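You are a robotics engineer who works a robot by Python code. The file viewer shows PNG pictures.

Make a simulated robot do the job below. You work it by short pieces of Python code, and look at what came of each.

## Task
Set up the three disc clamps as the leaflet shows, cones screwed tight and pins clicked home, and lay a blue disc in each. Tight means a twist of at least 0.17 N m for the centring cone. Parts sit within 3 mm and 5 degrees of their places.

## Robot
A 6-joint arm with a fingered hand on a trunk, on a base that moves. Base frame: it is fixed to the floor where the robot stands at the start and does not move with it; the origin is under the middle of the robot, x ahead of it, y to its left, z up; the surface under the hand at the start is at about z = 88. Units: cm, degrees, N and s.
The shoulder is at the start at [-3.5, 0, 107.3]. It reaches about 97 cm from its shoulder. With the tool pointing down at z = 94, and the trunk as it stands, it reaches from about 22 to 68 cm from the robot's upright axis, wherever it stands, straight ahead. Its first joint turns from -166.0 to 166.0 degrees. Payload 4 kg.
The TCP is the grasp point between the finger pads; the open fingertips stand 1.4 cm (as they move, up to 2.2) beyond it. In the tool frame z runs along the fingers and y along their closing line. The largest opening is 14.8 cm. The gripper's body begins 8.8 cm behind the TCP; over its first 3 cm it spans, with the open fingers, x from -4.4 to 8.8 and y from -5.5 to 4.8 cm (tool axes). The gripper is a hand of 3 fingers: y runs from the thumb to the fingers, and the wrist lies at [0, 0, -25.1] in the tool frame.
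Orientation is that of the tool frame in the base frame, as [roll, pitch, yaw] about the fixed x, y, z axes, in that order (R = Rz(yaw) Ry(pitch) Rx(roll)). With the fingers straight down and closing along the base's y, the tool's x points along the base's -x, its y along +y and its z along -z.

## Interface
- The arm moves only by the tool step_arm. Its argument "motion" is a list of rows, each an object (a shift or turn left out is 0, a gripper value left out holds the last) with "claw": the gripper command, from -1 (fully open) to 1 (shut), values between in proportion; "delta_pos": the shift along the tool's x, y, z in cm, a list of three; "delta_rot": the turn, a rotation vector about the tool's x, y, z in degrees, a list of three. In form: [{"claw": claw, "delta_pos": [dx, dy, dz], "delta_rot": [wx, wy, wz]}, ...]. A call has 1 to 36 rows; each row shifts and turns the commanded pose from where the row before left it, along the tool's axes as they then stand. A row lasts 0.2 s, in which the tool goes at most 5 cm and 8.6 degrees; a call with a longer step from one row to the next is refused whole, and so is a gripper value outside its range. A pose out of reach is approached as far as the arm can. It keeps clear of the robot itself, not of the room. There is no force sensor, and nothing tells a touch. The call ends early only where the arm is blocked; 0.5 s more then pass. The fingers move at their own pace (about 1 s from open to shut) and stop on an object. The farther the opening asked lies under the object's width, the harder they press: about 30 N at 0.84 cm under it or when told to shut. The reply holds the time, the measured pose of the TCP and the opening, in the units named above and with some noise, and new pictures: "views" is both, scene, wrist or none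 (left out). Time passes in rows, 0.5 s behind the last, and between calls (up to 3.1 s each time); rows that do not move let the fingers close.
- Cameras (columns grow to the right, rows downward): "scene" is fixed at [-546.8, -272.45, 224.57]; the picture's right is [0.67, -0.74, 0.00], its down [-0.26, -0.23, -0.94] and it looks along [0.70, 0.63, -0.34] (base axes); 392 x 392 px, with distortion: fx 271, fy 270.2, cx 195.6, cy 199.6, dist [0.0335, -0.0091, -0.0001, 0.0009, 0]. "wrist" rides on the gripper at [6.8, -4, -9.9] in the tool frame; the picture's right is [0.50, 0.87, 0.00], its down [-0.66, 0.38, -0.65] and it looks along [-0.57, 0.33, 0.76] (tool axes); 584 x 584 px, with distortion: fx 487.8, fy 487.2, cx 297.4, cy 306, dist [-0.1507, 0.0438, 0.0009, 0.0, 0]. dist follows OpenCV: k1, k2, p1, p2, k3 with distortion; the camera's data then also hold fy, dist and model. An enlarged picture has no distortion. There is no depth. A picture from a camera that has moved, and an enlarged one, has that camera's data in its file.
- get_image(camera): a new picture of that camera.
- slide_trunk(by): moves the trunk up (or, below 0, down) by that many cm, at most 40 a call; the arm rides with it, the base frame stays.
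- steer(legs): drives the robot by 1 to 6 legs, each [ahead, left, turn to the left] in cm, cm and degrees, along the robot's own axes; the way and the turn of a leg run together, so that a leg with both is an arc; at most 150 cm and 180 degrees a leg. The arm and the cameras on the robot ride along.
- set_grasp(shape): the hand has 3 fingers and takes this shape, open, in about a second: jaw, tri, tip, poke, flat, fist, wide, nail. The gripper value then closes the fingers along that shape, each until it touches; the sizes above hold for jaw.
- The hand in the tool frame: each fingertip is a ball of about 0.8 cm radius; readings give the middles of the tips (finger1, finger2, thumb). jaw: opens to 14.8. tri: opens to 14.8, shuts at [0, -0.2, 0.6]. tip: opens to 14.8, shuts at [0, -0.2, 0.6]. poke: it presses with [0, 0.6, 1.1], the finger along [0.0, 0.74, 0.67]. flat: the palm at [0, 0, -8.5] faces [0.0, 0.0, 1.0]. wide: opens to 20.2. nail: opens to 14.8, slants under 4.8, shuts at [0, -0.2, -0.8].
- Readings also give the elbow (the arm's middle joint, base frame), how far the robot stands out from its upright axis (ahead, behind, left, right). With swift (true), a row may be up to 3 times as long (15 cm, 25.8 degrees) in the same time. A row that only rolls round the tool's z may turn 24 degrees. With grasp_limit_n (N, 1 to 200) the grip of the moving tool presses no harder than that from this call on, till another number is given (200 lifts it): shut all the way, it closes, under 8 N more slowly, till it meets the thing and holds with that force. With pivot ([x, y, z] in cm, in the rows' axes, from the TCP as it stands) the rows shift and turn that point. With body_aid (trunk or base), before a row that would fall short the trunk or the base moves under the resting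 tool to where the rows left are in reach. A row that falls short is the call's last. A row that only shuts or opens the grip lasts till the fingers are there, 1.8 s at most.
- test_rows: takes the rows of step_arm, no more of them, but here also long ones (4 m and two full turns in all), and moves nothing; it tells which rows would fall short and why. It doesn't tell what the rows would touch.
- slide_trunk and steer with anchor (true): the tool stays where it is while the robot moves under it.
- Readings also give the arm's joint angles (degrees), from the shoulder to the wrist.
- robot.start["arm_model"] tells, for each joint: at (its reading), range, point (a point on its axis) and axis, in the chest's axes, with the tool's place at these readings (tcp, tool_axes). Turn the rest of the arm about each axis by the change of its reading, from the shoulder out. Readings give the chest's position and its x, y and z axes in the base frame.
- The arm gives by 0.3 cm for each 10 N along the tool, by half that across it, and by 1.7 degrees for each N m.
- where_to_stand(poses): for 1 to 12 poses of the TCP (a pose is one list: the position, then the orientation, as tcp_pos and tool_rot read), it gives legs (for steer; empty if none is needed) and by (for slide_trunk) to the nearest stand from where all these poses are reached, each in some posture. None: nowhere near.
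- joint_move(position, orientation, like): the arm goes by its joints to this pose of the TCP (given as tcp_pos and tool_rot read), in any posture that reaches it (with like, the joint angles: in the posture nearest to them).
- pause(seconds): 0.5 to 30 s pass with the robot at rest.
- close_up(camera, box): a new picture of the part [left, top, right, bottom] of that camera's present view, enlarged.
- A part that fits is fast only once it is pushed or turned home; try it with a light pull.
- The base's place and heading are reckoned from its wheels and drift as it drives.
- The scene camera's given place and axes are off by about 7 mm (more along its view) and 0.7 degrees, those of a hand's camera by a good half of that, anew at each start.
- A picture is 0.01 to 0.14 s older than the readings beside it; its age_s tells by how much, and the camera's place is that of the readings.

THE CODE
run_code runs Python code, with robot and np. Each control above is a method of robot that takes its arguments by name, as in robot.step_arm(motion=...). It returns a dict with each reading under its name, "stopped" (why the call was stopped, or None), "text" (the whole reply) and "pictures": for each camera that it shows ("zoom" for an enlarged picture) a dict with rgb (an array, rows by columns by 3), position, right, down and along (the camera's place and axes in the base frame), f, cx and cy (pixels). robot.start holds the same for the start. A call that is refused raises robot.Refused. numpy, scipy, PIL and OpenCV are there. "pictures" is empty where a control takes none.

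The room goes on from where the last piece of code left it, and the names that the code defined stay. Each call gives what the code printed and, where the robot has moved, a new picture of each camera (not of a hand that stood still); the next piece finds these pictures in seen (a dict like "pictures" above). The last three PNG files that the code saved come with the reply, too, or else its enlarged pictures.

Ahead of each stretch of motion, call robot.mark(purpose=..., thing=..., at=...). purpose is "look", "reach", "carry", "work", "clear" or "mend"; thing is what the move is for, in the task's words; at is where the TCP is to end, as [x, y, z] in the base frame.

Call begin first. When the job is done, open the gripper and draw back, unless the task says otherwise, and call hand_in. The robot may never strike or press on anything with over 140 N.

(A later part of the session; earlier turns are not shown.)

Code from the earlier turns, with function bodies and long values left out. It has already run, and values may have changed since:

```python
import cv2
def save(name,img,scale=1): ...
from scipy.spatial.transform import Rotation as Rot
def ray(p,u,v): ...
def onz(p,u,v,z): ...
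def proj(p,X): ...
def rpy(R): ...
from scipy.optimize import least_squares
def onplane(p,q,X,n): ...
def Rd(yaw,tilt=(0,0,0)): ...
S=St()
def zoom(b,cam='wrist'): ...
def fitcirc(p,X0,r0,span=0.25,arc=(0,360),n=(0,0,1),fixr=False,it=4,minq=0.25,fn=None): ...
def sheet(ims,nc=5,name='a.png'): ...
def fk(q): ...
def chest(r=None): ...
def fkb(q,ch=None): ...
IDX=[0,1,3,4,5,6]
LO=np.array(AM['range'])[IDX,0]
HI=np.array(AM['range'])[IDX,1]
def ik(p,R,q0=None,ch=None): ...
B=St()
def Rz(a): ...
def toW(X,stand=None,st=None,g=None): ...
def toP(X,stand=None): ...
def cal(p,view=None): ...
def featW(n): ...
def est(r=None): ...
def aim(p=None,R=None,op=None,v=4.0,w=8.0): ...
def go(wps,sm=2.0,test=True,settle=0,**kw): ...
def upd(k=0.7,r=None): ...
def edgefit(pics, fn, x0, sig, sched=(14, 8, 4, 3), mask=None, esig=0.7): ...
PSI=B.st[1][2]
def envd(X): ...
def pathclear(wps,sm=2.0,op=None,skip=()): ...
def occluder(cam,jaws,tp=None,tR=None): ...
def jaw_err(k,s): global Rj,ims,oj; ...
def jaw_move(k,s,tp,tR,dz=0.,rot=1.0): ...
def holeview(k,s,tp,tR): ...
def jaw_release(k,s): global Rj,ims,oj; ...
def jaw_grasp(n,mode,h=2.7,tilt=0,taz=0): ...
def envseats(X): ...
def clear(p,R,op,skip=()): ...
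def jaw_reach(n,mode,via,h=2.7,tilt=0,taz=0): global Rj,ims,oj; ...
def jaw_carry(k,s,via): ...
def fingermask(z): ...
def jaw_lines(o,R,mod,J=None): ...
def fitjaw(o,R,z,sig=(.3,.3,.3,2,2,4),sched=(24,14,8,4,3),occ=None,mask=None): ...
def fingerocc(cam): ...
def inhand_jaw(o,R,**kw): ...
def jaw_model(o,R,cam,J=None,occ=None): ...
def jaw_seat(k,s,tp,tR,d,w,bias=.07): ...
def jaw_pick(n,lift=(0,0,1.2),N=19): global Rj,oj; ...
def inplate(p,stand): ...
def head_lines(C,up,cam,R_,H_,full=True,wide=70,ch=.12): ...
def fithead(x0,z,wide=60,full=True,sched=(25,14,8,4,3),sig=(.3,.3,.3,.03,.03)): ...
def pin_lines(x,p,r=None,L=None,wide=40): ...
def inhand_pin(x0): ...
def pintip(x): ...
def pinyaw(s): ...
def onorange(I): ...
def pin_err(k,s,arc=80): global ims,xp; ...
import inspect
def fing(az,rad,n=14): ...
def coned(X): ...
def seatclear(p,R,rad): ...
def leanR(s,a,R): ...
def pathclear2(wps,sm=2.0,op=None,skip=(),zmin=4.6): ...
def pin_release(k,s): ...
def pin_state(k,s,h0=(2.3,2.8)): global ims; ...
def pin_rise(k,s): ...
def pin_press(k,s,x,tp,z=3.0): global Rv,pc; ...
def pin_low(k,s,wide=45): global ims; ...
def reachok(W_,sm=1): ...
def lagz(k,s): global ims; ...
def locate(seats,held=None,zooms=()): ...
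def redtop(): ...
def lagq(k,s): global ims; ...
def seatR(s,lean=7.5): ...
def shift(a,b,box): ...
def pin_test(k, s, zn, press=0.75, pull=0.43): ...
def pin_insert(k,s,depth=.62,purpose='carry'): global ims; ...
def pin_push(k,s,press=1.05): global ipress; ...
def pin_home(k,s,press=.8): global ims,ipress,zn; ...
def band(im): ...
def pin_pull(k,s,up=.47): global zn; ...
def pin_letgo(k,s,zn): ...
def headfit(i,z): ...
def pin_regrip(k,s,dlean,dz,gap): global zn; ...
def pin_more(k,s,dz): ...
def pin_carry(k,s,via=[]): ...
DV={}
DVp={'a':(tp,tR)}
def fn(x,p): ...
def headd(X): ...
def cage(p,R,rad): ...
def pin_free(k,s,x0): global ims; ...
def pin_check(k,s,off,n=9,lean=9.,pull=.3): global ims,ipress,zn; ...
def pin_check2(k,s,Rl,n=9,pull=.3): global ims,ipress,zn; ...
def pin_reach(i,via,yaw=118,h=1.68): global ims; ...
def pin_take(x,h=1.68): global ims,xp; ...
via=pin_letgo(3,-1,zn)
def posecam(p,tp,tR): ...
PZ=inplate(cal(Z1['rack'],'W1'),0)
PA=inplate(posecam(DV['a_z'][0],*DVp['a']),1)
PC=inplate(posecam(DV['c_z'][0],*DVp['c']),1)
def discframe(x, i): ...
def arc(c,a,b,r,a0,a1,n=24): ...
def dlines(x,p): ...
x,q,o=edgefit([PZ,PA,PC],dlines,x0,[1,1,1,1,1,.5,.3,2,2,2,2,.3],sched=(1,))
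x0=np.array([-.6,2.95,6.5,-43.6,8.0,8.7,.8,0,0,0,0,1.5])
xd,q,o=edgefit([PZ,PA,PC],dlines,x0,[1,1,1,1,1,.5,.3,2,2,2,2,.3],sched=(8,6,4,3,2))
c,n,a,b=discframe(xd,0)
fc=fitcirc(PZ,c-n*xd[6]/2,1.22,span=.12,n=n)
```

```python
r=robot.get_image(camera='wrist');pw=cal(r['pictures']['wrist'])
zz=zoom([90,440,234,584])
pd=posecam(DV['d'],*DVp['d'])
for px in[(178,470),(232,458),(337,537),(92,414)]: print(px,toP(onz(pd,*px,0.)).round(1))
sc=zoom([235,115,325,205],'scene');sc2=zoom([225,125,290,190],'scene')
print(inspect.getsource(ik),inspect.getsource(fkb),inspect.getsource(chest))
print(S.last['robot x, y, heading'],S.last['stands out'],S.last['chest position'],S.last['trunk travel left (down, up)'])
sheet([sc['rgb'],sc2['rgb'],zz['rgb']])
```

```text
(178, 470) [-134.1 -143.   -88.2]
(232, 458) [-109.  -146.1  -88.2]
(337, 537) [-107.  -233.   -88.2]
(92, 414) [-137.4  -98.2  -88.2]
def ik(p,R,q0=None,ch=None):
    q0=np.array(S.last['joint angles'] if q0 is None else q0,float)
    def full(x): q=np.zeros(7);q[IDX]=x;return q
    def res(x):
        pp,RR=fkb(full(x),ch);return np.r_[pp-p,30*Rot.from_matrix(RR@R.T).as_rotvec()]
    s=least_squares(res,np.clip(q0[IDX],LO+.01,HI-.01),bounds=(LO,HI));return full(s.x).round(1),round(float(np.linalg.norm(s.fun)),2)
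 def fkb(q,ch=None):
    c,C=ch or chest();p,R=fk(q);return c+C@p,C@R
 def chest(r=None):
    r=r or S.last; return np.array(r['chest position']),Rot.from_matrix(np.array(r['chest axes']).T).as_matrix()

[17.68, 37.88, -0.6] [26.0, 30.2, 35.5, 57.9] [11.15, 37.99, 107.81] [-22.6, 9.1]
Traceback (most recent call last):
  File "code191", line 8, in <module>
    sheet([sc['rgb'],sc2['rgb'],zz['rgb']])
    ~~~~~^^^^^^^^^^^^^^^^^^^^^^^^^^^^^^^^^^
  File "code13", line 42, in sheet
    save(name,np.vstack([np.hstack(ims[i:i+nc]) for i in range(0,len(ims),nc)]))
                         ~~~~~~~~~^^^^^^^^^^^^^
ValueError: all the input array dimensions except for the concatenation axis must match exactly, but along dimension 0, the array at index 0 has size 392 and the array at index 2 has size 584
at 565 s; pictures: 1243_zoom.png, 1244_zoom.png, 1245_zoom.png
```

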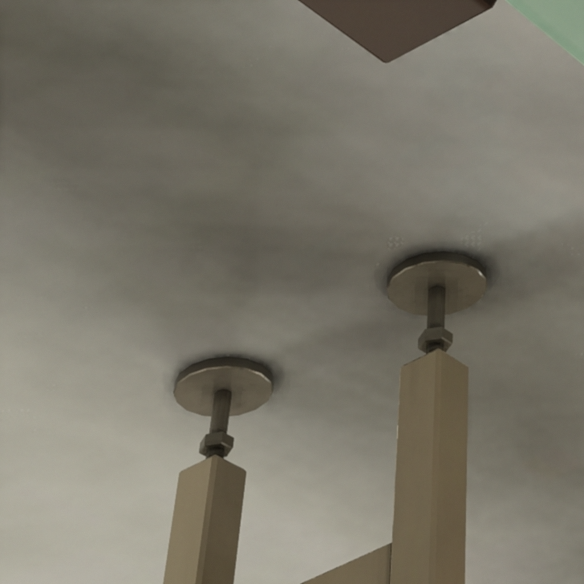

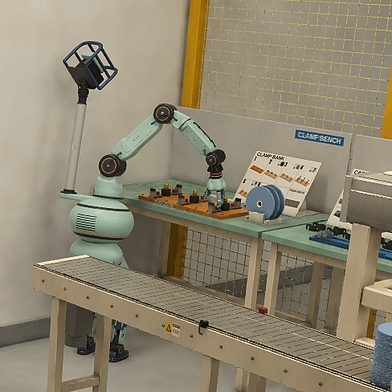

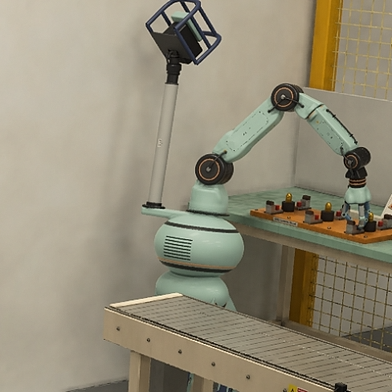

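```python
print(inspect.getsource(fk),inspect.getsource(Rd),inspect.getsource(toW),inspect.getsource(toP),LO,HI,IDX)
bx,by,bh=S.last['robot x, y, heading'];c0,C0=chest();CH_REL=(Rz(-bh)@(c0-[bx,by,0]),Rz(-bh)@C0);print(CH_REL)
ZP=toW([0,0,0])[2]
def chestP(st): return np.array([st[0],st[1],-ZP])+Rz(st[2])@CH_REL[0],Rz(st[2])@CH_REL[1]
def Rlay(al,th):
    a,t=np.radians([al,th]);z=np.array([np.cos(t)*np.cos(a),np.cos(t)*np.sin(a),-np.sin(t)]);y=np.array([-np.sin(t)*np.cos(a),-np.sin(t)*np.sin(a),-np.cos(t)]);return np.c_[np.cross(y,z),y,z]
DU=[-.53,3.09,6.70];DVc=-44.2;DZ=7.3;RP=5.2
def pickpose(i,phi=9.,rp=RP):
    R=Rlay(0,90+phi);return np.array([DU[i]-.45,DVc,DZ+rp])-R@[0,.1,.35],R
def laypose(k,al,th,z=3.6,rp=RP):
    R=Rlay(al,th);h=np.array([np.cos(np.radians(al)),np.sin(np.radians(al)),0]);return np.array([0,(2-k)*21.,z])-rp*h-R@[0,.1,.35],R
print(pickpose(2),laypose(1,45,0))
for st in[(-46,-32,0),(-46,-25,0),(-50,-25,0),(-44,-20,18),(-48,-35,18),(-48,-40,0)]:
    ch=chestP(st);print(st)
    for i in(2,0):
        p,R=pickpose(i);print('  pick',i,[ik(p+[0,0,h],R,[10,40,0,70,0,60,j7],ch) for h,j7 in((0,160),(7,160),(0,-160))])
    for k in(1,2,3):
        p,R=laypose(k,45,0,7.3);print('  lay',k,[ik(p,R,q0,ch) for q0 in([0,20,0,120,0,-60,160],[0,20,0,120,0,-60,-160],[0,20,0,120,120,60,0],[0,20,0,120,-120,60,0])])
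```

```text
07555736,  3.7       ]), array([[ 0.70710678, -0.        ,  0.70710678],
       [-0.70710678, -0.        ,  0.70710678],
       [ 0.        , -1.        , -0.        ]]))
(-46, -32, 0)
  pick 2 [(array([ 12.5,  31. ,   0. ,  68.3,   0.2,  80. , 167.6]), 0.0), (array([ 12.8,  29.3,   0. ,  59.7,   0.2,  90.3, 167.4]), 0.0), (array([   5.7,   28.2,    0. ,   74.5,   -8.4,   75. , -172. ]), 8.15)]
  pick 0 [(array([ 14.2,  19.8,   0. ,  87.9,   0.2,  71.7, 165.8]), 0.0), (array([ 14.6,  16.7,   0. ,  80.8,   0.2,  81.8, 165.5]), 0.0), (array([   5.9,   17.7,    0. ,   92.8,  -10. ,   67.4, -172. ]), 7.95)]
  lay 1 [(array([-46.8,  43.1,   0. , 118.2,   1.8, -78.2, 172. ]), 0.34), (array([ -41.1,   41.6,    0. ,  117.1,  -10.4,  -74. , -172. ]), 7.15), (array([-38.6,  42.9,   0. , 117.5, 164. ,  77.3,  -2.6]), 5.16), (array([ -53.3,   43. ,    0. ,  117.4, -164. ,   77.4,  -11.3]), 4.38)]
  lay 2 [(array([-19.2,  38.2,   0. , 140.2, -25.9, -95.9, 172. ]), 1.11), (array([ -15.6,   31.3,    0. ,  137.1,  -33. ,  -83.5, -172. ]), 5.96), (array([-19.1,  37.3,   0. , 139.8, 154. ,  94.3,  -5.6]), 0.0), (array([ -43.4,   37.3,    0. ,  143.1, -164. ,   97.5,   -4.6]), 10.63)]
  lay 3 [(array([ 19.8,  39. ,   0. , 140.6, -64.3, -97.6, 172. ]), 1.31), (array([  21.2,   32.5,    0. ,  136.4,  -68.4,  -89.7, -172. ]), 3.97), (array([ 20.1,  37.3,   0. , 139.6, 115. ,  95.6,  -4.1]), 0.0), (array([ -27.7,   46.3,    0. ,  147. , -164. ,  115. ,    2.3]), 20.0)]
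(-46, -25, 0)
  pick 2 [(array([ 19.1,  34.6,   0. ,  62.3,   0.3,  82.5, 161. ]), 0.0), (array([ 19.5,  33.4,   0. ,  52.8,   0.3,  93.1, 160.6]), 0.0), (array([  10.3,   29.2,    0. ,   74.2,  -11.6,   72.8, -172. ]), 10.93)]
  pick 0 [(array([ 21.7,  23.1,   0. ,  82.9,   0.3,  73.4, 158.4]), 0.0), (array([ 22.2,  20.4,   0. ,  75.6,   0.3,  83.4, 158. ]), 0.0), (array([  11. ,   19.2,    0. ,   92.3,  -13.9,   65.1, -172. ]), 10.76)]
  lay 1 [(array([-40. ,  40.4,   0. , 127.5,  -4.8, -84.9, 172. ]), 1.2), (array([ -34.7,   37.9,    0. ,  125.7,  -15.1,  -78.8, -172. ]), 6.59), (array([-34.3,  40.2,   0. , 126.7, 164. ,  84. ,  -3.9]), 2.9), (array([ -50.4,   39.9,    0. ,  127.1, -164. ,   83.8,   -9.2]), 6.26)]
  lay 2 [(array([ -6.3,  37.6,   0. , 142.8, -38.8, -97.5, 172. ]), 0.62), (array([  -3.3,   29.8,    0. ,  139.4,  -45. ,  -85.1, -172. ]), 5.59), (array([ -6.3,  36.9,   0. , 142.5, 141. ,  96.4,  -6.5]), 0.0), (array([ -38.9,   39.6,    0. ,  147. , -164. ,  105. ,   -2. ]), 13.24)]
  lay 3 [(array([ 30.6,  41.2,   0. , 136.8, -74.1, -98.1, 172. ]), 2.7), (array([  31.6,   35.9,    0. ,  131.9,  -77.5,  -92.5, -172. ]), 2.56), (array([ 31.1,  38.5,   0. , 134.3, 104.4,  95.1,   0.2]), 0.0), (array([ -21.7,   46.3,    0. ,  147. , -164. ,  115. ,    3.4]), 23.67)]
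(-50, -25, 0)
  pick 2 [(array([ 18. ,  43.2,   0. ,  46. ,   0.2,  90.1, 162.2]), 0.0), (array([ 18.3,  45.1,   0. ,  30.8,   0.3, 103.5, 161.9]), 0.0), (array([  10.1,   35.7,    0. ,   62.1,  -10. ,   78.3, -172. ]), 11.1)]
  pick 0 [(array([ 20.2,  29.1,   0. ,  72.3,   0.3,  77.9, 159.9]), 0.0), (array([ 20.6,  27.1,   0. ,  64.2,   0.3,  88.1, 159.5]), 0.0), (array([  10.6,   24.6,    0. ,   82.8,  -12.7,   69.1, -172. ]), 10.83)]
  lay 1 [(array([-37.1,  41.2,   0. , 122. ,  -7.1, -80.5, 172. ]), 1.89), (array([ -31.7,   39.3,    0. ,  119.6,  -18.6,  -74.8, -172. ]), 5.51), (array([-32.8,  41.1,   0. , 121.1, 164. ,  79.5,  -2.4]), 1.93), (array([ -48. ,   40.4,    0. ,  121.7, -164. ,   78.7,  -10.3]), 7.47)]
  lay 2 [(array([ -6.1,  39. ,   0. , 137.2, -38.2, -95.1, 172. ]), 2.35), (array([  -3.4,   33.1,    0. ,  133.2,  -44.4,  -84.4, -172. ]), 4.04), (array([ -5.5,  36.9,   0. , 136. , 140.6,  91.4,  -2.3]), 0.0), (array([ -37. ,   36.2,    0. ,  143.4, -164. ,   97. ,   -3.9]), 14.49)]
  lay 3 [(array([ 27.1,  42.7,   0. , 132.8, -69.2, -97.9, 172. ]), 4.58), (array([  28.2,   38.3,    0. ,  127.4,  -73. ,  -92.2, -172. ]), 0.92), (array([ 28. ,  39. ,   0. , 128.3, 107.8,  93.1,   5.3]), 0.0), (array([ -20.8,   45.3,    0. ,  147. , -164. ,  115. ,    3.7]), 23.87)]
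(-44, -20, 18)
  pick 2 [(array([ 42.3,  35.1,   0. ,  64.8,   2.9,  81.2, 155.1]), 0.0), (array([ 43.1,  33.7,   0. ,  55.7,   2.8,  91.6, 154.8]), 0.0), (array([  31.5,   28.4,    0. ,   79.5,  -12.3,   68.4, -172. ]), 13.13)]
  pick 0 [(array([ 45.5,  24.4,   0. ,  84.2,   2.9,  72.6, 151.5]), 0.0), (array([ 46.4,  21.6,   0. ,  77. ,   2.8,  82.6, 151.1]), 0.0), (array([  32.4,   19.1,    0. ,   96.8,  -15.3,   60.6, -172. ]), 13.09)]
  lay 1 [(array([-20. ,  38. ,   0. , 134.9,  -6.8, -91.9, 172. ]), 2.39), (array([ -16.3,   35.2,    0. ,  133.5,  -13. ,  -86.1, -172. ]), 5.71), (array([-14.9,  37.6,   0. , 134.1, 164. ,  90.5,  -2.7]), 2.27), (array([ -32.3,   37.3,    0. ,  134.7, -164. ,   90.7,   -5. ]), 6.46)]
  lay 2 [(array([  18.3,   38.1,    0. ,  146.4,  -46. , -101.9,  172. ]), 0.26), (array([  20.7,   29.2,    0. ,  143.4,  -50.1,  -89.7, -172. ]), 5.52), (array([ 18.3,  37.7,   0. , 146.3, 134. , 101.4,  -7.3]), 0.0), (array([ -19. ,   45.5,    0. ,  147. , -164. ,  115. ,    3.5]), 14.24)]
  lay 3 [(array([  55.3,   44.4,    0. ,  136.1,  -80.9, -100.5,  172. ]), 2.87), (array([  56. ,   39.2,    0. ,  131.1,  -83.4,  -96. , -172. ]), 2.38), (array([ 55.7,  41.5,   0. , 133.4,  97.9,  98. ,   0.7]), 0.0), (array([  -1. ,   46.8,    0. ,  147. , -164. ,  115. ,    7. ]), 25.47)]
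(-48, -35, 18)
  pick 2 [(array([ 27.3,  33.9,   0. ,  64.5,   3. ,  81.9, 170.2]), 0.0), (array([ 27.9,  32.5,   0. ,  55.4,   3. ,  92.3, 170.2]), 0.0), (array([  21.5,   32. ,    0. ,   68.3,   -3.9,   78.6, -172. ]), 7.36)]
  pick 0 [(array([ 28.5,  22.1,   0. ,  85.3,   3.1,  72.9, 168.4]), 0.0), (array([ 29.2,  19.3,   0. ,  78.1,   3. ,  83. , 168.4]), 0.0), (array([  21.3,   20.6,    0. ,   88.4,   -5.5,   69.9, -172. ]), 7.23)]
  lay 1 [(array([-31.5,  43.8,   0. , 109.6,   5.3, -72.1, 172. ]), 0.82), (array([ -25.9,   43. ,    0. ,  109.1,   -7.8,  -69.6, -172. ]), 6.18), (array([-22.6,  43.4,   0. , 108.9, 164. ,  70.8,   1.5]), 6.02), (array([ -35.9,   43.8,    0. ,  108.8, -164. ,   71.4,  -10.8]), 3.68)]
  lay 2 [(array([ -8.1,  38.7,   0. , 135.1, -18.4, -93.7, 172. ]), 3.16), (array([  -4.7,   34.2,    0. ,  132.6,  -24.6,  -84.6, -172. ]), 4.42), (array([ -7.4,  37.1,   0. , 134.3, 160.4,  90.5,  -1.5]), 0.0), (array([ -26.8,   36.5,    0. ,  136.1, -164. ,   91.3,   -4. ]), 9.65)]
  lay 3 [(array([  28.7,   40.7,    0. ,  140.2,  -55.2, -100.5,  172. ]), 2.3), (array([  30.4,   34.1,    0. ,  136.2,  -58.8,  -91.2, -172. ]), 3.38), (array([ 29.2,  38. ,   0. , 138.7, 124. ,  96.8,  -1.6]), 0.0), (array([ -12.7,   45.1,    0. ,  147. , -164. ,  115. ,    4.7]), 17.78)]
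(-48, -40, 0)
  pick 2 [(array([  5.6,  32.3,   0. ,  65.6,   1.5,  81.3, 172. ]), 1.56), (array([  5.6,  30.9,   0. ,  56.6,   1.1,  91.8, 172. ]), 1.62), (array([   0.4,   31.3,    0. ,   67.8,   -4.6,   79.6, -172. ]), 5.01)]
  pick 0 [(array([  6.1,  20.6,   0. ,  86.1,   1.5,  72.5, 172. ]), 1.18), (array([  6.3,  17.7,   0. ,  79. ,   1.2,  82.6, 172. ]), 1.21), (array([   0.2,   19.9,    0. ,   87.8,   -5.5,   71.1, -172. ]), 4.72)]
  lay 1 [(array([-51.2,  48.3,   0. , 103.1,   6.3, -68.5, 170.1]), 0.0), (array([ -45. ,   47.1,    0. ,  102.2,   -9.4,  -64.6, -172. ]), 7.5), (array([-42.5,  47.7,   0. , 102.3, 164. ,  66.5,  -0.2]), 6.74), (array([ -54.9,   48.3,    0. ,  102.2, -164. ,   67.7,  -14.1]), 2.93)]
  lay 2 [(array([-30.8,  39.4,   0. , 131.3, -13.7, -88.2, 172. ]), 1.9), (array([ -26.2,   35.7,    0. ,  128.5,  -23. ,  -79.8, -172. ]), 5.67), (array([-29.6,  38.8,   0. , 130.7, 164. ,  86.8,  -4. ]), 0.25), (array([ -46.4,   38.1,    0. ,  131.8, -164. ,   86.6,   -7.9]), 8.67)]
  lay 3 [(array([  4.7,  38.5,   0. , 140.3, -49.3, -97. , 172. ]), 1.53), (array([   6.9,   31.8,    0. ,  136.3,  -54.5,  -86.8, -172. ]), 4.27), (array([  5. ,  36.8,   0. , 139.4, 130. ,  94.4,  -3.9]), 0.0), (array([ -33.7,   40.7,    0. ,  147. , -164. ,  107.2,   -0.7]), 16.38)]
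at 565 s; pictures: none, as the robot has not moved
```

```python
def Rlay(al,th):
    # thumb down: tool y up
    a,t=np.radians([al,th]);z=np.array([np.cos(t)*np.cos(a),np.cos(t)*np.sin(a),-np.sin(t)]);y=np.array([np.sin(t)*np.cos(a),np.sin(t)*np.sin(a),np.cos(t)]);return np.c_[np.cross(y,z),y,z]
def discd(X,c,n,R_=8.7,T=.9):
    Y=X-c;h=Y@n;rr=np.linalg.norm(Y-np.outer(h,n),axis=1);a,b=rr-R_,np.abs(h)-T/2;return np.hypot(np.maximum(a,0),np.maximum(b,0))+np.minimum(np.maximum(a,b),0)
def pickpose(i,phi=9.,rp=RP,yf=.1):
    R=Rlay(0,90-phi);return np.array([DU[i]+.45,DVc,DZ+rp])-R@[0,yf,.35],R
def laypose(k,al,th,z=3.6,rp=RP):
    R=Rlay(al,th);h=np.array([np.cos(np.radians(al)),np.sin(np.radians(al)),0]);return np.array([0,(2-k)*21.,z])-rp*h-R@[0,-.8,.35],R
ex=np.array([1.,0,0])
for phi in(6,9,12):
  for rho,yf in((1.5,0),(1.8,.1),(1.8,0),(1.3,-.1)):
    for rp in(5.8,5.2,4.6):
        out=[9,9,9]
        for dz in np.linspace(0,5,11):
            p,R=pickpose(0,phi,rp,yf);p=p+[0,0,dz]
            Pn,Rr=fing(30,rho+1.05);X=p+Pn@R.T;Pt,Rt_=fing(-90,rho+1.05);Xt=p+Pt@R.T
            out=np.minimum(out,[(discd(X,np.array([DU[0],DVc,DZ]),ex)-Rr).min(),(discd(X,np.array([DU[1],DVc,DZ]),ex)-Rr).min(),(discd(Xt,np.array([DU[0],DVc,DZ]),ex)-Rt_).min()])
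        print(phi,rho,yf,rp,'own/neigh/thumb',out.round(2),end=' | ')
    print()
for st in[(-50,-24,18),(-48,-22,18),(-52,-24,18),(-50,-24,0)]:
    ch=chestP(st);print(st)
    for i in(0,2):
        p,R=pickpose(i);print('  pick',i,[ik(p+[0,0,h],R,[10,40,0,70,0,60,0],ch) for h in(0,9)])
    for k in(1,2,3):
        print('  lay',k,[ik(*laypose(k,44,th,z),[0,20,0,120,0,-60,0],ch) for th,z in((-12,8),(17,3.6))])
```

```text
6 1.5 0 5.8 own/neigh/thumb [ 0.22 -0.    0.59] | 6 1.5 0 5.2 own/neigh/thumb [ 0.22 -0.09  0.59] | 6 1.5 0 4.6 own/neigh/thumb [ 0.22 -0.18  0.59] | 
6 1.8 0.1 5.8 own/neigh/thumb [ 0.27 -0.03  0.98] | 6 1.8 0.1 5.2 own/neigh/thumb [ 0.27 -0.11  0.98] | 6 1.8 0.1 4.6 own/neigh/thumb [ 0.27 -0.19  0.98] | 
6 1.8 0 5.8 own/neigh/thumb [ 0.37 -0.13  0.88] | 6 1.8 0 5.2 own/neigh/thumb [ 0.37 -0.21  0.88] | 6 1.8 0 4.6 own/neigh/thumb [ 0.37 -0.29  0.88] | 
6 1.3 -0.1 5.8 own/neigh/thumb [ 0.22 -0.02  0.29] | 6 1.3 -0.1 5.2 own/neigh/thumb [ 0.22 -0.12  0.29] | 6 1.3 -0.1 4.6 own/neigh/thumb [ 0.22 -0.21  0.29] | 
9 1.5 0 5.8 own/neigh/thumb [0.21 0.13 0.57] | 9 1.5 0 5.2 own/neigh/thumb [0.21 0.07 0.57] | 9 1.5 0 4.6 own/neigh/thumb [0.21 0.01 0.57] | 
9 1.8 0.1 5.8 own/neigh/thumb [0.26 0.1  0.96] | 9 1.8 0.1 5.2 own/neigh/thumb [0.26 0.05 0.96] | 9 1.8 0.1 4.6 own/neigh/thumb [ 0.26 -0.01  0.96] | 
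9 1.8 0 5.8 own/neigh/thumb [0.36 0.   0.86] | 9 1.8 0 5.2 own/neigh/thumb [ 0.36 -0.05  0.86] | 9 1.8 0 4.6 own/neigh/thumb [ 0.36 -0.1   0.86] | 
9 1.3 -0.1 5.8 own/neigh/thumb [0.21 0.12 0.27] | 9 1.3 -0.1 5.2 own/neigh/thumb [0.21 0.05 0.27] | 9 1.3 -0.1 4.6 own/neigh/thumb [ 0.21 -0.02  0.27] | 
12 1.5 0 5.8 own/neigh/thumb [0.2  0.27 0.54] | 12 1.5 0 5.2 own/neigh/thumb [0.2  0.23 0.54] | 12 1.5 0 4.6 own/neigh/thumb [0.2  0.19 0.54] | 
12 1.8 0.1 5.8 own/neigh/thumb [0.25 0.23 0.94] | 12 1.8 0.1 5.2 own/neigh/thumb [0.25 0.2  0.94] | 12 1.8 0.1 4.6 own/neigh/thumb [0.23 0.18 0.94] | 
12 1.8 0 5.8 own/neigh/thumb [0.34 0.13 0.84] | 12 1.8 0 5.2 own/neigh/thumb [0.34 0.1  0.84] | 12 1.8 0 4.6 own/neigh/thumb [0.33 0.08 0.84] | 
12 1.3 -0.1 5.8 own/neigh/thumb [0.2  0.26 0.25] | 12 1.3 -0.1 5.2 own/neigh/thumb [0.2  0.21 0.25] | 12 1.3 -0.1 4.6 own/neigh/thumb [0.2  0.17 0.25] | 
(-50, -24, 18)
  pick 0 [(array([ 42.1,  20. ,   0. ,  90.9,  12.4,  54.1, -29.6]), 0.0), (array([ 43.3,  16.3,   0. ,  81.4,  11.2,  67.2, -27.9]), 0.0)]
  pick 2 [(array([ 39.2,  30.2,   0. ,  72.9,  10.5,  61.1, -24.6]), 0.0), (array([ 40.2,  28. ,   0. ,  61.9,   9.8,  74.4, -23.1]), 0.0)]
  lay 1 [(array([-19.2,  45.9,   0. , 118.7,  -7.4, -95.5,  -2.4]), 0.0), (array([-20. ,  33.7,   0. , 121.3,  -5.8, -56.9,  -1.8]), 0.0)]
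  lay 2 [(array([  10.2,   44.1,    0. ,  133.4,  -36.8, -108.7,   -2.9]), 0.0), (array([  9.6,  29.1,   0. , 137.1, -36.5, -70.5,   4. ]), 0.0)]
  lay 3 [(array([  43.8,   47. ,    0. ,  126.7,  -68.8, -108.5,    1.7]), 0.0), (array([ 43.9,  33.1,   0. , 130.8, -71.8, -76.3,  11.1]), 0.0)]
(-48, -22, 18)
  pick 0 [(array([ 45.1,  18.8,   0. ,  93.4,  13.5,  53.5, -33.4]), 0.0), (array([ 46.4,  15. ,   0. ,  84. ,  12.1,  66.6, -31.4]), 0.0)]
  pick 2 [(array([ 41.8,  28.5,   0. ,  76.4,  11.5,  59.9, -27.9]), 0.0), (array([ 42.9,  26. ,   0. ,  65.9,  10.7,  73. , -26.3]), 0.0)]
  lay 1 [(array([-18.7,  45.1,   0. , 123.8,  -8. , -99.7,  -2.8]), 0.0), (array([-19.5,  32.1,   0. , 126.6,  -6.2, -60.6,  -2. ]), 0.0)]
  lay 2 [(array([  13.2,   44.4,    0. ,  137. ,  -40.7, -111.7,   -5.4]), 0.0), (array([ 12.7,  28.5,   0. , 141. , -39.1, -73.5,   2.4]), 0.0)]
  lay 3 [(array([  47.9,   47.5,    0. ,  127.9,  -73.4, -109.4,    0.2]), 0.0), (array([ 48.1,  33.3,   0. , 132.3, -75.5, -77.8,   9.9]), 0.0)]
(-52, -24, 18)
  pick 0 [(array([ 41.2,  22.7,   0. ,  86.3,  11.8,  55.8, -28.2]), 0.0), (array([ 42.3,  19.3,   0. ,  76.6,  10.8,  68.8, -26.5]), 0.0)]
  pick 2 [(array([ 38.5,  33.5,   0. ,  67. ,  10.1,  63.7, -23.3]), 0.0), (array([ 39.4,  31.9,   0. ,  55. ,   9.5,  77.2, -21.9]), 0.0)]
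  lay 1 [(array([-17.6,  46.4,   0. , 115.8,  -8.9, -93.1,  -1.6]), 0.0), (array([-18.4,  34.6,   0. , 118.3,  -7.9, -54.8,  -0.6]), 0.0)]
  lay 2 [(array([  10.6,   44.1,    0. ,  130.1,  -36.6, -106.1,   -0.9]), 0.0), (array([ 10.1,  29.8,   0. , 133.6, -37.7, -68.4,   5.9]), 0.0)]
  lay 3 [(array([  42.5,   47.2,    0. ,  123.6,  -66.7, -107.3,    4.5]), 0.0), (array([ 42.6,  33.8,   0. , 127.6, -71.1, -75.2,  13.5]), 0.0)]
(-50, -24, 0)
  pick 0 [(array([ 24.1,  19.3,   0. ,  89.5,   9.3,  54.4, -28.2]), 0.0), (array([ 24.8,  15.6,   0. ,  80. ,   8.4,  67.5, -26.8]), 0.0)]
  pick 2 [(array([ 21.2,  29.7,   0. ,  71.4,   7.5,  61.6, -23.6]), 0.0), (array([ 21.7,  27.6,   0. ,  60.1,   7. ,  74.9, -22.4]), 0.0)]
  lay 1 [(array([-35. ,  47. ,   0. , 119.8, -10.2, -95.9,  -4.6]), 0.0), (array([-36.3,  34.7,   0. , 122.4,  -7. , -57.3,  -4.1]), 0.0)]
  lay 2 [(array([  -4.8,   43.9,    0. ,  133.4,  -40.4, -106.9,   -5.2]), 0.0), (array([ -6. ,  29. ,   0. , 137.1, -38.6, -69. ,   2. ]), 0.0)]
  lay 3 [(array([  28.1,   45.5,    0. ,  125.5,  -71.1, -106.2,    1.9]), 0.0), (array([ 27.7,  31.8,   0. , 129.7, -74. , -74.3,  11.3]), 0.0)]
at 565 s; pictures: none, as the robot has not moved
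```

```python
sc=zoom([235,165,315,245],'scene');print(sc['rgb'].shape)
im=sc['rgb'].copy()
for u_ in(-88,-103):
    for z_,col in((0,(255,0,0)),(75,(0,0,255))):
        L=np.array([np.r_[toW([u_,v_,0])[:2],z_] for v_ in np.linspace(-110,40,16)])
        for a in proj(sc,L): cv2.circle(im,(int(a[0]),int(a[1])),1,col if u_==-103 else (0,255,0),-1)
save('a.png',im,2.2)
```

```text
(392, 392, 3)
at 565 s; pictures: a.png
```

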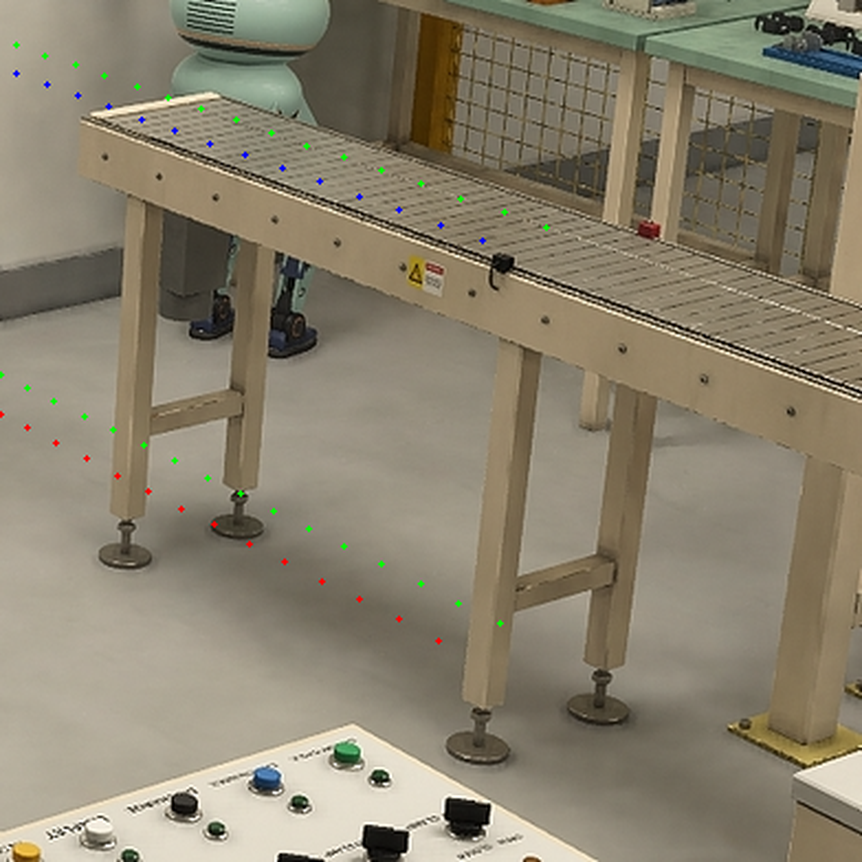

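```python
RW=Rz(PSI);PHI=11.;RP=5.0
Rpk=RW@Rlay(0,90-PHI);X=toW([-2.5,-26,22.])
W_=via+[aim(toW([-5,-23,16.]),v=4),aim(X,Rpk,op=2.75,v=4)];print(pathclear2(W_),reachok(W_,2))
robot.mark(purpose='reach',thing='blue disc',at=toW(pickpose(0,PHI,RP)[0]).tolist())
r=go(W_,sm=2,views='wrist',settle=2);pe,Re=upd()
ims=[];tp,tR,q2=locate([(a,b) for a in(1,2,3) for b in(1,-1)],None,[])
E0=dict(raw=r['pictures']['wrist'],tp=tp,tR=tR,pe=pe,Re=Re);pcam=inplate(posecam(r['pictures']['wrist'],pe,Re),1)
print(proj(pcam,[[DU[i],DVc,DZ+8.7] for i in range(3)]),proj(pcam,[[DU[i],DVc+8.7,DZ] for i in range(3)]));save('a.png',r['pictures']['wrist']['rgb'])
```

```text
{'cones': 0.7, 'seat3-1': 0.9} every row is in reach
t 568.7 tcp [29.3, -21.41, 110.13] [169.1, -0.2, 71.3] err [-0.08  0.04 -0.18] [0.39 0.33 0.14] open 2.63 j [83.8, 32.6, 0.0, 64.6, 20.0, 78.0, -68.6]  
 est [ 29.29 -21.34 110.17] [169.17, -0.22, 71.28] resid [ 0.01 -0.03 -0.01] [0.26 0.09 0.02]
 locate [ 0.07 -0.03  0.02] 1.0 [([0.07, -0.03, 0.02], 1.0), ([0.1, -0.05, -0.07], 1.0), ([0.04, -0.01, 0.11], 1.0)]
[[150.08368665 440.4983491 ]
 [207.09514893 448.30443193]
 [258.76788158 454.84717418]] [[201.03127624 240.04717943]
 [254.44993195 257.35770059]
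 [302.79351401 273.15327205]]
at 569 s; pictures: scene, wrist, a.png
```

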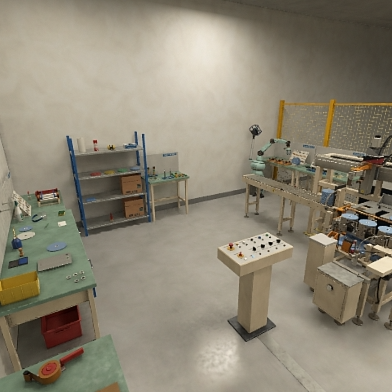

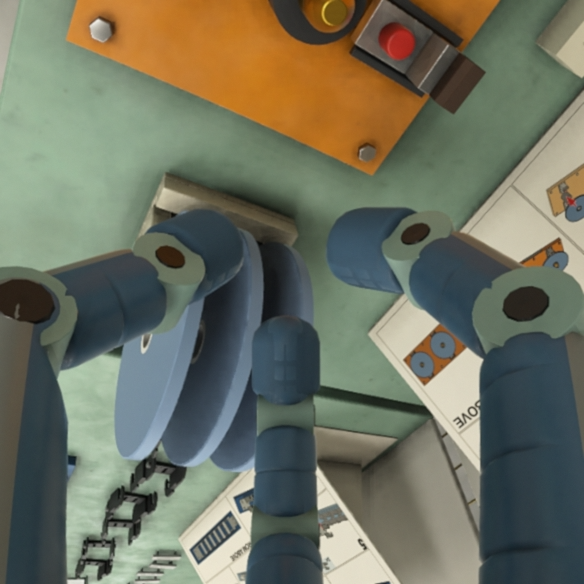

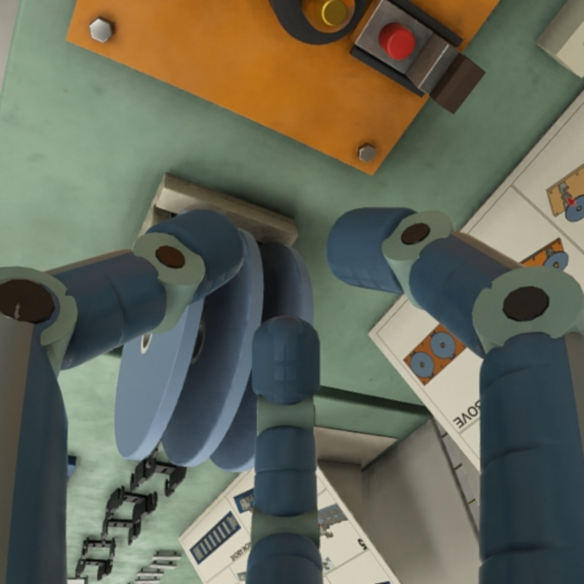

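```python
E0['z']=[zoom([100,220,370,490]),zoom([240,0,500,200]),zoom([50,0,170,100]),zoom([105,370,255,490])]
def handcaps(op):
    P_=[];R_=[]
    for az in(-90,30,150): a,b=fing(az,(op+.55)/2+1.05,8);P_.append(a);R_.append(b)
    for az in(-90,30,150):
        e=np.array([np.cos(np.radians(az)),np.sin(np.radians(az)),0]);r1=3.9+.62*(op+.55)/2
        for s in np.linspace(0,1,8): P_.append([e*(r1+s*(3.2-r1))+[0,0,-4.3-4.2*s]]);R_.append([1.3])
    return np.vstack(P_),np.concatenate(R_)
def hidden(X,cam,spheres=None,discs=(),mar=.25):
    D=X-cam;L=np.linalg.norm(D,axis=1);D=D/L[:,None];h=np.zeros(len(X),bool)
    if spheres is not None:
        Pn,Rr=spheres;V=Pn-cam;t=D@V.T;d2=(V**2).sum(1)[None]-t**2;h|=((d2<(Rr+mar)**2)&(t>0)&(t<L[:,None])).any(1)
    for c,n,R_,T in discs:
        for sg in(-1,1):
            t=((c+sg*n*T/2-cam)@n)/(D@n);Y=cam+D*t[:,None]-(c+sg*n*T/2);h|=(t>0)&(t<L-.25)&(np.linalg.norm(Y,axis=1)<R_-.02)
    return h
def runs(ok,m=5):
    out=[];i=0
    while i<len(ok):
        if ok[i]:
            j=i
            while j<len(ok) and ok[j]: j+=1
            if j-i>=m: out.append(np.arange(i+1,j-1))
            i=j
        else: i+=1
    return out
def rim_sel(cam,pic,discs,idx,spheres,zmin=3.2,hub=True):
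    # visible pieces of the rims and hub rings: (disc, side, radius kind, angles)
    A=np.radians(np.arange(-60,300,3.));sel=[]
    for i in idx:
        c,n,R_,T=discs[i];a=np.cross([0,0,1.],n) if abs(n[2])<.9 else np.cross([0,1.,0],n);a/=np.linalg.norm(a);b=np.cross(n,a);Dr=np.outer(np.cos(A),a)+np.outer(np.sin(A),b)
        for sg in(-1,1):
            for kind in((0,1) if hub else (0,)):
                X=c+sg*n*T/2+(R_ if kind==0 else 1.62)*Dr;face=sg*((cam-X)@n)>0;side=((cam-X)*Dr).sum(1)>0
                ok=(face|side if kind==0 else face)&~hidden(X,cam,spheres,discs)&(X[:,2]>zmin);q=proj(pic,X);ok&=((X-cam)@pic['along']>1)&(q>6).all(1)&(q<577).all(1)
                for r_ in runs(ok): sel.append((i,sg,kind,A[r_] if kind==0 else A[r_][::3]))
    return [s for s in sel if len(s[3])>2]
def rim_lines(discs,sel):
    L=[]
    for i,sg,kind,A in sel:
        c,n,R_,T=discs[i];a=np.cross([0,0,1.],n) if abs(n[2])<.9 else np.cross([0,1.,0],n);a/=np.linalg.norm(a);b=np.cross(n,a);L.append(c+sg*n*T/2+(R_ if kind==0 else HUB)*(np.outer(np.cos(A),a)+np.outer(np.sin(A),b)))
    return L
HUB=1.62
def discs_of(x): return [(discframe(x,i)[0],discframe(x,i)[1],x[5],x[6]) for i in range(3)]
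tpP=toP(.5*(E0['tp']+E0['pe']));tRP=RW.T@E0['Re'];Pn,Rr=handcaps(2.63);sph=(tpP+Pn@tRP.T,Rr)
PE=[posecam(z,tpP,tRP) for z in (E0['z'][0],E0['z'][3])];SEL={id(p):rim_sel(p['position'],p,discs_of(xd),range(3),sph) for p in PE}
def fn(x,p): return rim_lines(discs_of(x),SEL[id(p)]) if id(p) in SEL else dlines(x,p)
xd2,q,o=edgefit(PE+[PZ,PC],fn,xd,[1,1,1,1,1,.5,.3,2,2,2,2,.3],sched=(10,6,4,3,2));print(xd2.round(2),q);sheet(o,2)
x3,q,o=edgefit(PE,fn,xd2,[1,1,1,1,1,.02,.3,1,1,1,1,.3],sched=(6,4,3,2));print(x3.round(2),q)
```

```text
[ -0.59   3.07   6.66 -43.95   7.6    8.64   0.89  -0.04   0.18  -0.37  -0.64   1.65] 0.8400597907324364
[ -0.55   3.04   6.62 -43.91   7.62   8.64   0.9    0.15  -0.1   -0.11  -0.36   1.65] 0.8877887788778878
at 569 s; pictures: a.png
```

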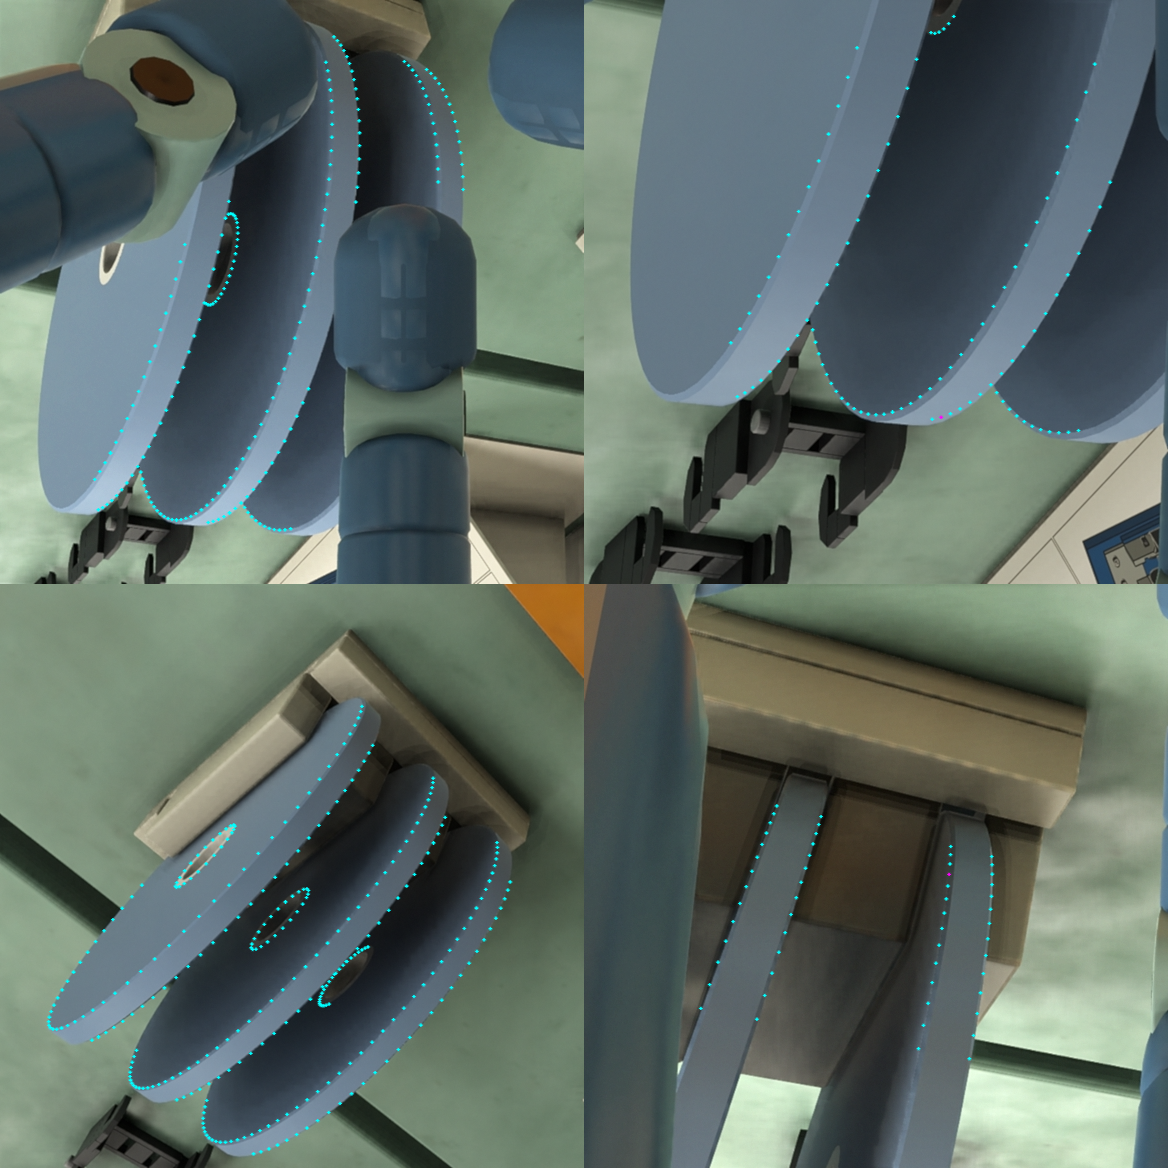

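```python
DU=[-.57,3.05,6.64];DVc=-43.93;DZ=7.6;xd=.5*(xd2+x3)
bx,by,bh=S.last['robot x, y, heading'];tgt=toW([-52,-24,0]);dl=Rz(-bh)@np.array([tgt[0]-bx,tgt[1]-by,0]);print(toP([bx,by,0]),dl)
robot.mark(purpose='reach',thing='blue disc (drive to a stand that reaches the rack)',at=(S.p+S.Ep).tolist())
r=robot.steer(legs=[[round(dl[0],1),round(dl[1],1),0]],anchor=True);print(r['text']);S.last=r
```

```text
[-32.50570455  26.31982639 -88.18701271] [-34.19607419 -41.74614944   0.        ]
clock: 579.9
tcp_pos: [29.35, -20.17, 110.21]
tool_rot: [169.1, -0.2, 71.2]
opening: 2.63
shape: jaw
fingertips: [[1.81, 1.02, 0.65], [-1.74, 0.99, 0.53], [0.0, -2.13, 0.64]]
joint angles: [21.9, 7.1, 0.0, 92.4, 5.0, 60.7, -4.9]
elbow: [-6.38, -5.7, 142.09]
trunk travel left (down, up): [-22.5, 9.2]
robot x, y, heading: [-16.9, -2.43, -0.6]
stands out: [51.0, 30.2, 35.6, 26.0]
chest position: [-23.33, -2.32, 107.85]
chest axes: [[0.9856, -0.0082, -0.1686], [0.0083, 1.0, -0.0001], [0.1686, -0.0013, 0.9857]]
at 580 s; pictures: scene, wrist
```

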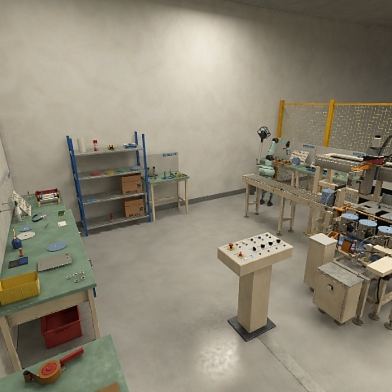

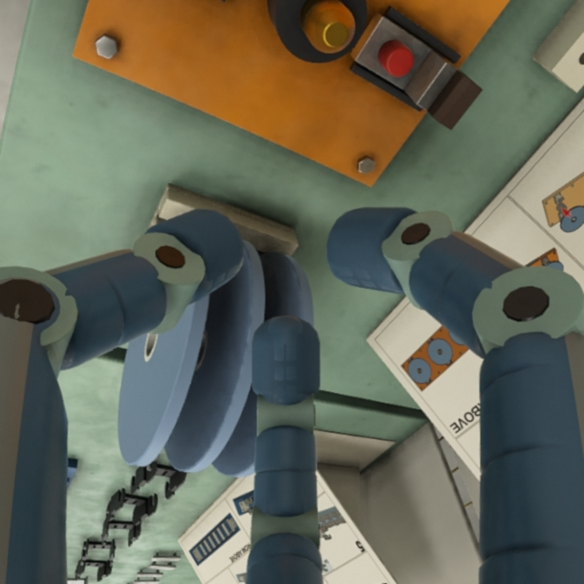

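```python
raw1=robot.get_image(camera='wrist')['pictures']['wrist'];S.last['pictures']['wrist']=raw1
pe,Re=est();print(pe,rpy(Re))
tp0,tR0=toP(.5*(E0['tp']+E0['pe'])),RW.T@E0['Re'];P0=posecam(E0['raw'],tp0,tR0)
g0,g1=[cv2.cvtColor(p['rgb'].astype(np.uint8),cv2.COLOR_RGB2GRAY) for p in(E0['raw'],raw1)]
# corner-like points with known height
PT=[((66,40),0.),((373,175),0.),((100,30),.55),((366,153),.55),((334,12),7.05),((396,42),2.89),((166,173),.2),((297,218),.2),((484,71),5.),((456,113),5.),((369,333),-1.9),((537,42),.83),((350,51),.5),((148,340),None),((196,345),None)]
pts=np.array([p for p,z in PT if z is not None],np.float32);zs=[z for p,z in PT if z is not None]
p1,st,err=cv2.calcOpticalFlowPyrLK(g0,g1,pts[:,None],None,winSize=(21,21),maxLevel=3);p1=p1[:,0]
X3=np.array([onz(P0,*p,z) for p,z in zip(pts,zs)]);print(np.c_[pts,p1-pts,X3].round(1))
tpg,tRg=toP(pe),RW.T@Re
def res(x):
    c=posecam(raw1,tpg+x[:3],Rot.from_rotvec(np.radians(x[3:])).as_matrix()@tRg);return np.r_[(proj(c,X3)-p1).ravel()/.4,x/[3,3,.15,.15,.15,2]]
s=least_squares(res,np.zeros(6),loss='soft_l1');print(s.x.round(2),(s.fun[:-6]*.4).round(1))
tp1,tR1=tpg+s.x[:3],Rot.from_rotvec(np.radians(s.x[3:])).as_matrix()@tRg
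# check with the discs
zz=[zoom([100,220,370,490]),zoom([105,370,255,490])];Pn,Rr=handcaps(2.63);sph=(tp1+Pn@tR1.T,Rr)
PE=[posecam(z,tp1,tR1) for z in zz];SEL={id(p):rim_sel(p['position'],p,discs_of(xd),range(3),sph) for p in PE}
x3,q,o=edgefit(PE,fn,xd,[1,1,1,1,1,.02,.3,1,1,1,1,.3],sched=(8,6,4,3,2));print(xd.round(2),x3.round(2),q);sheet(o)
```

```text
[ 29.30444717 -20.18311854 110.17706366] [169.13611408  -0.23233495  71.16189292]
[[ 66.   40.  -20.6   0.5 -11.2 -30.    0. ]
 [373.  175.   -1.2  11.7  11.2 -29.9   0. ]
 [100.   30.  -32.9 -27.8  -9.6 -28.5   0.6]
 [366.  153.   -0.7  12.6   9.3 -28.5   0.6]
 [334.   12.    1.   22.3  -0.1 -21.    7. ]
 [396.   42.   -2.6  23.2   5.4 -21.    2.9]
 [166.  173.    2.7  11.1  -2.8 -36.    0.2]
 [297.  218.    0.5   9.4   7.7 -35.7   0.2]
 [484.   71.   -3.   17.2  10.1 -19.5   5. ]
 [456.  113.   -2.4  16.2  10.3 -22.3   5. ]
 [369.  333.   -1.5   5.9  23.8 -46.8  -1.9]
 [537.   42.   -2.9  15.1  14.9 -16.2   0.8]
 [350.   51.   -1.6  16.    4.2 -23.1   0.5]]
[-0.03 -0.22 -0.21 -0.35 -0.03  0.39] [23.2 14.4 -0.4 -0.2 35.2 43.4 -0.7 -0.3 -1.4 -0.9  1.4 -6.3 -1.8  0.4 -1.4  0.7  0.4  0.1 -0.1 -0.2 -0.8  0.   0.2  0.4  0.9 -0.7]
[ -0.57   3.06   6.64 -43.93   7.61   8.64   0.9    0.05   0.04  -0.24  -0.5    1.65] [ -0.4    3.19   6.81 -43.87   7.57   8.64   0.89   0.14  -0.24  -0.32  -0.15   1.65] 0.8664596273291926
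at 580 s; pictures: a.png
```

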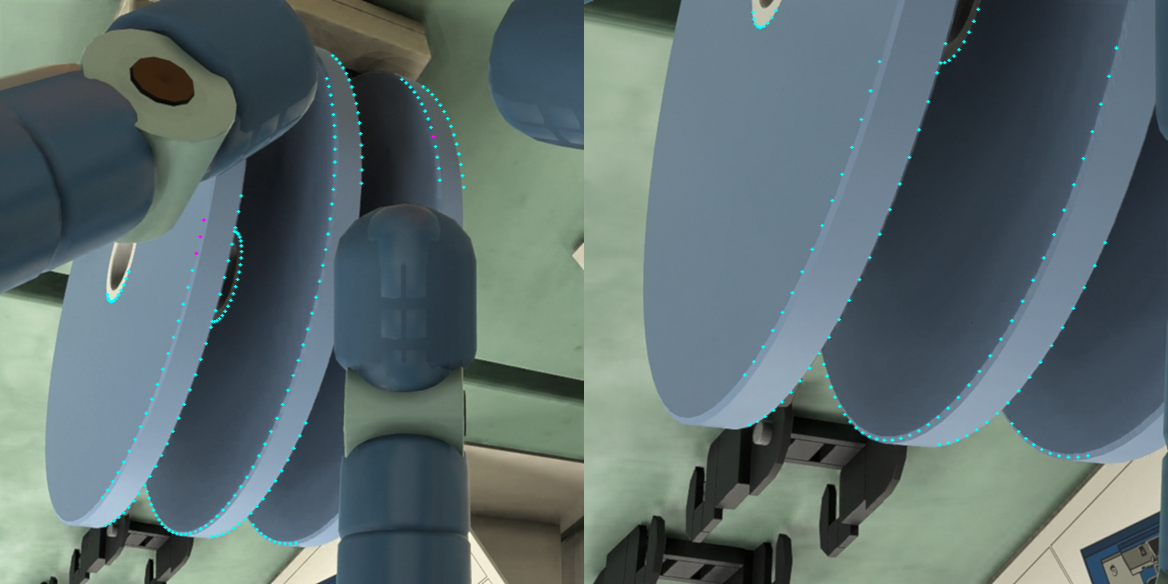

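```python
c=posecam(raw1,tp1,tR1);keep=[0,1,2,3,4,6,7,8,9,10,11,12];pts=pts[keep];X3=X3[keep]
ini=proj(c,X3).astype(np.float32);p1,st,err=cv2.calcOpticalFlowPyrLK(g0,g1,pts[:,None],ini[:,None].copy(),winSize=(17,17),maxLevel=1,flags=cv2.OPTFLOW_USE_INITIAL_FLOW);p1=p1[:,0]
def res(x):
    c=posecam(raw1,tpg+x[:3],Rot.from_rotvec(np.radians(x[3:])).as_matrix()@tRg);return np.r_[(proj(c,X3)-p1).ravel()/.4,x/[3,3,.1,.1,.1,2]]
s=least_squares(res,np.zeros(6),loss='cauchy');print(s.x.round(2),(s.fun[:-6]*.4).round(1))
tp1,tR1=tpg+s.x[:3],Rot.from_rotvec(np.radians(s.x[3:])).as_matrix()@tRg
PE=[posecam(z,tp1,tR1) for z in zz];sph=(tp1+Pn@tR1.T,Rr);SEL={id(p):rim_sel(p['position'],p,discs_of(xd),range(3),sph) for p in PE}
x3,q,o=edgefit(PE,fn,xd,[1,1,1,1,1,.02,.3,1,1,1,1,.3],sched=(8,6,4,3,2));print(x3.round(2),q)
psi2=PSI-s.x[5];xy=pe[:2]-(Rz(psi2)@tp1)[:2];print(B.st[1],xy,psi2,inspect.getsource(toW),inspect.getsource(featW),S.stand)
```

```text
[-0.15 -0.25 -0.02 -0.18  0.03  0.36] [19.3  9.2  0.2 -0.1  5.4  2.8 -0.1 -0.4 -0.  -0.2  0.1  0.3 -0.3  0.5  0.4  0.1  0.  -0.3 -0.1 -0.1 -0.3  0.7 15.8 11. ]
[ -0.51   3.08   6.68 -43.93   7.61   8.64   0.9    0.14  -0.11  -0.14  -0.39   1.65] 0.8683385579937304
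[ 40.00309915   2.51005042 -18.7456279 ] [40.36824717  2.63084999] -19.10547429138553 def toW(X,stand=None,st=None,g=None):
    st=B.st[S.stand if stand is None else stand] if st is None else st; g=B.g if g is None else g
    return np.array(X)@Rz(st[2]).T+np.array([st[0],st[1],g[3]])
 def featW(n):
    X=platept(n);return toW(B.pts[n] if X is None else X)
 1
at 580 s; pictures: none, as the robot has not moved
```

```python
B.st[2]=np.array([xy[0],xy[1],psi2]);S.stand=2;PSI=psi2;RW=Rz(PSI);U=RW@[1,0,0.]
S.Ep=np.array([0,.1,-.05]);S.p=pe-S.Ep;S.R=Rot.from_rotvec(-S.Er).as_matrix()@Re
def aimP(p,R,**k): return aim(toW(p),RW@R,**k)
def disc_meas(i,present):
    # the discs relative to the tool, in plate axes, from the pose that the arm reports
    global ims
    pe,Re=est();tp,tR=toP(pe),RW.T@Re;Pn,Rr=handcaps(S.last['opening']);sph=(tp+Pn@tR.T,Rr);raw=posecam(S.last['pictures']['wrist'],tp,tR)
    D0=[d_ for j,d_ in enumerate(discs_of(xd)) if j in present];PE=[posecam(zoom(b),tp,tR) for b in([150,60,450,360],[120,250,420,550])]
    SEL={id(p):rim_sel(p['position'],p,D0,range(len(D0)),sph) for p in PE}
    def ds(x): 
        Q=Rz(x[2]);return [(D0[0][0]+Q@(c-D0[0][0])+[x[3+j],x[0],x[1]],Q@n,R_,T) for j,(c,n,R_,T) in enumerate(D0)]
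    x,q,o=edgefit(PE,lambda x,p:rim_lines(ds(x),SEL[id(p)]),np.zeros(3+len(D0)),[.4,.15,.4]+[.4]*len(D0),sched=(14,8,5,3,2));ims=o;print('discs dv,dz,yaw,du',x.round(2),round(q,2),'tcp',tp.round(2));return ds(x),tp,tR,q
p,R=pickpose(0,PHI,RP,.05);p_h=p+[0,0,6.3];print(p,p_h)
W_=[aimP(p_h+[0,3,1.5],R,v=4),aimP(p_h,R,v=2)];print(reachok(W_,1.5))
robot.mark(purpose='reach',thing='blue disc',at=toW(p).tolist())
r=go(W_,sm=1.5,views='wrist',settle=2);upd()
Dm,tp,tR,q=disc_meas(0,(0,1,2));sheet(ims)
```

```text
[ -0.23586451 -43.93        12.93402906] [ -0.23586451 -43.93        19.23402906]
every row is in reach
t 581.9 tcp [25.95, -38.86, 107.36] [169.1, 0.2, 70.9] err [ 0.18  0.04 -0.11] [0.08 0.48 0.1 ] open 2.63 j [42.8, 19.5, 0.0, 81.0, 12.1, 62.6, -27.7]  
 est [ 25.86 -38.84 107.38] [169.1, 0.13, 70.81] resid [ 0.09 -0.04 -0.04] [-0.09  0.14 -0.09]
discs dv,dz,yaw,du [-0.02 -0.03 -0.01  0.1   0.09  0.37] 0.91 tcp [ -0.14 -43.94  19.19]
at 582 s; pictures: scene, wrist, a.png
```

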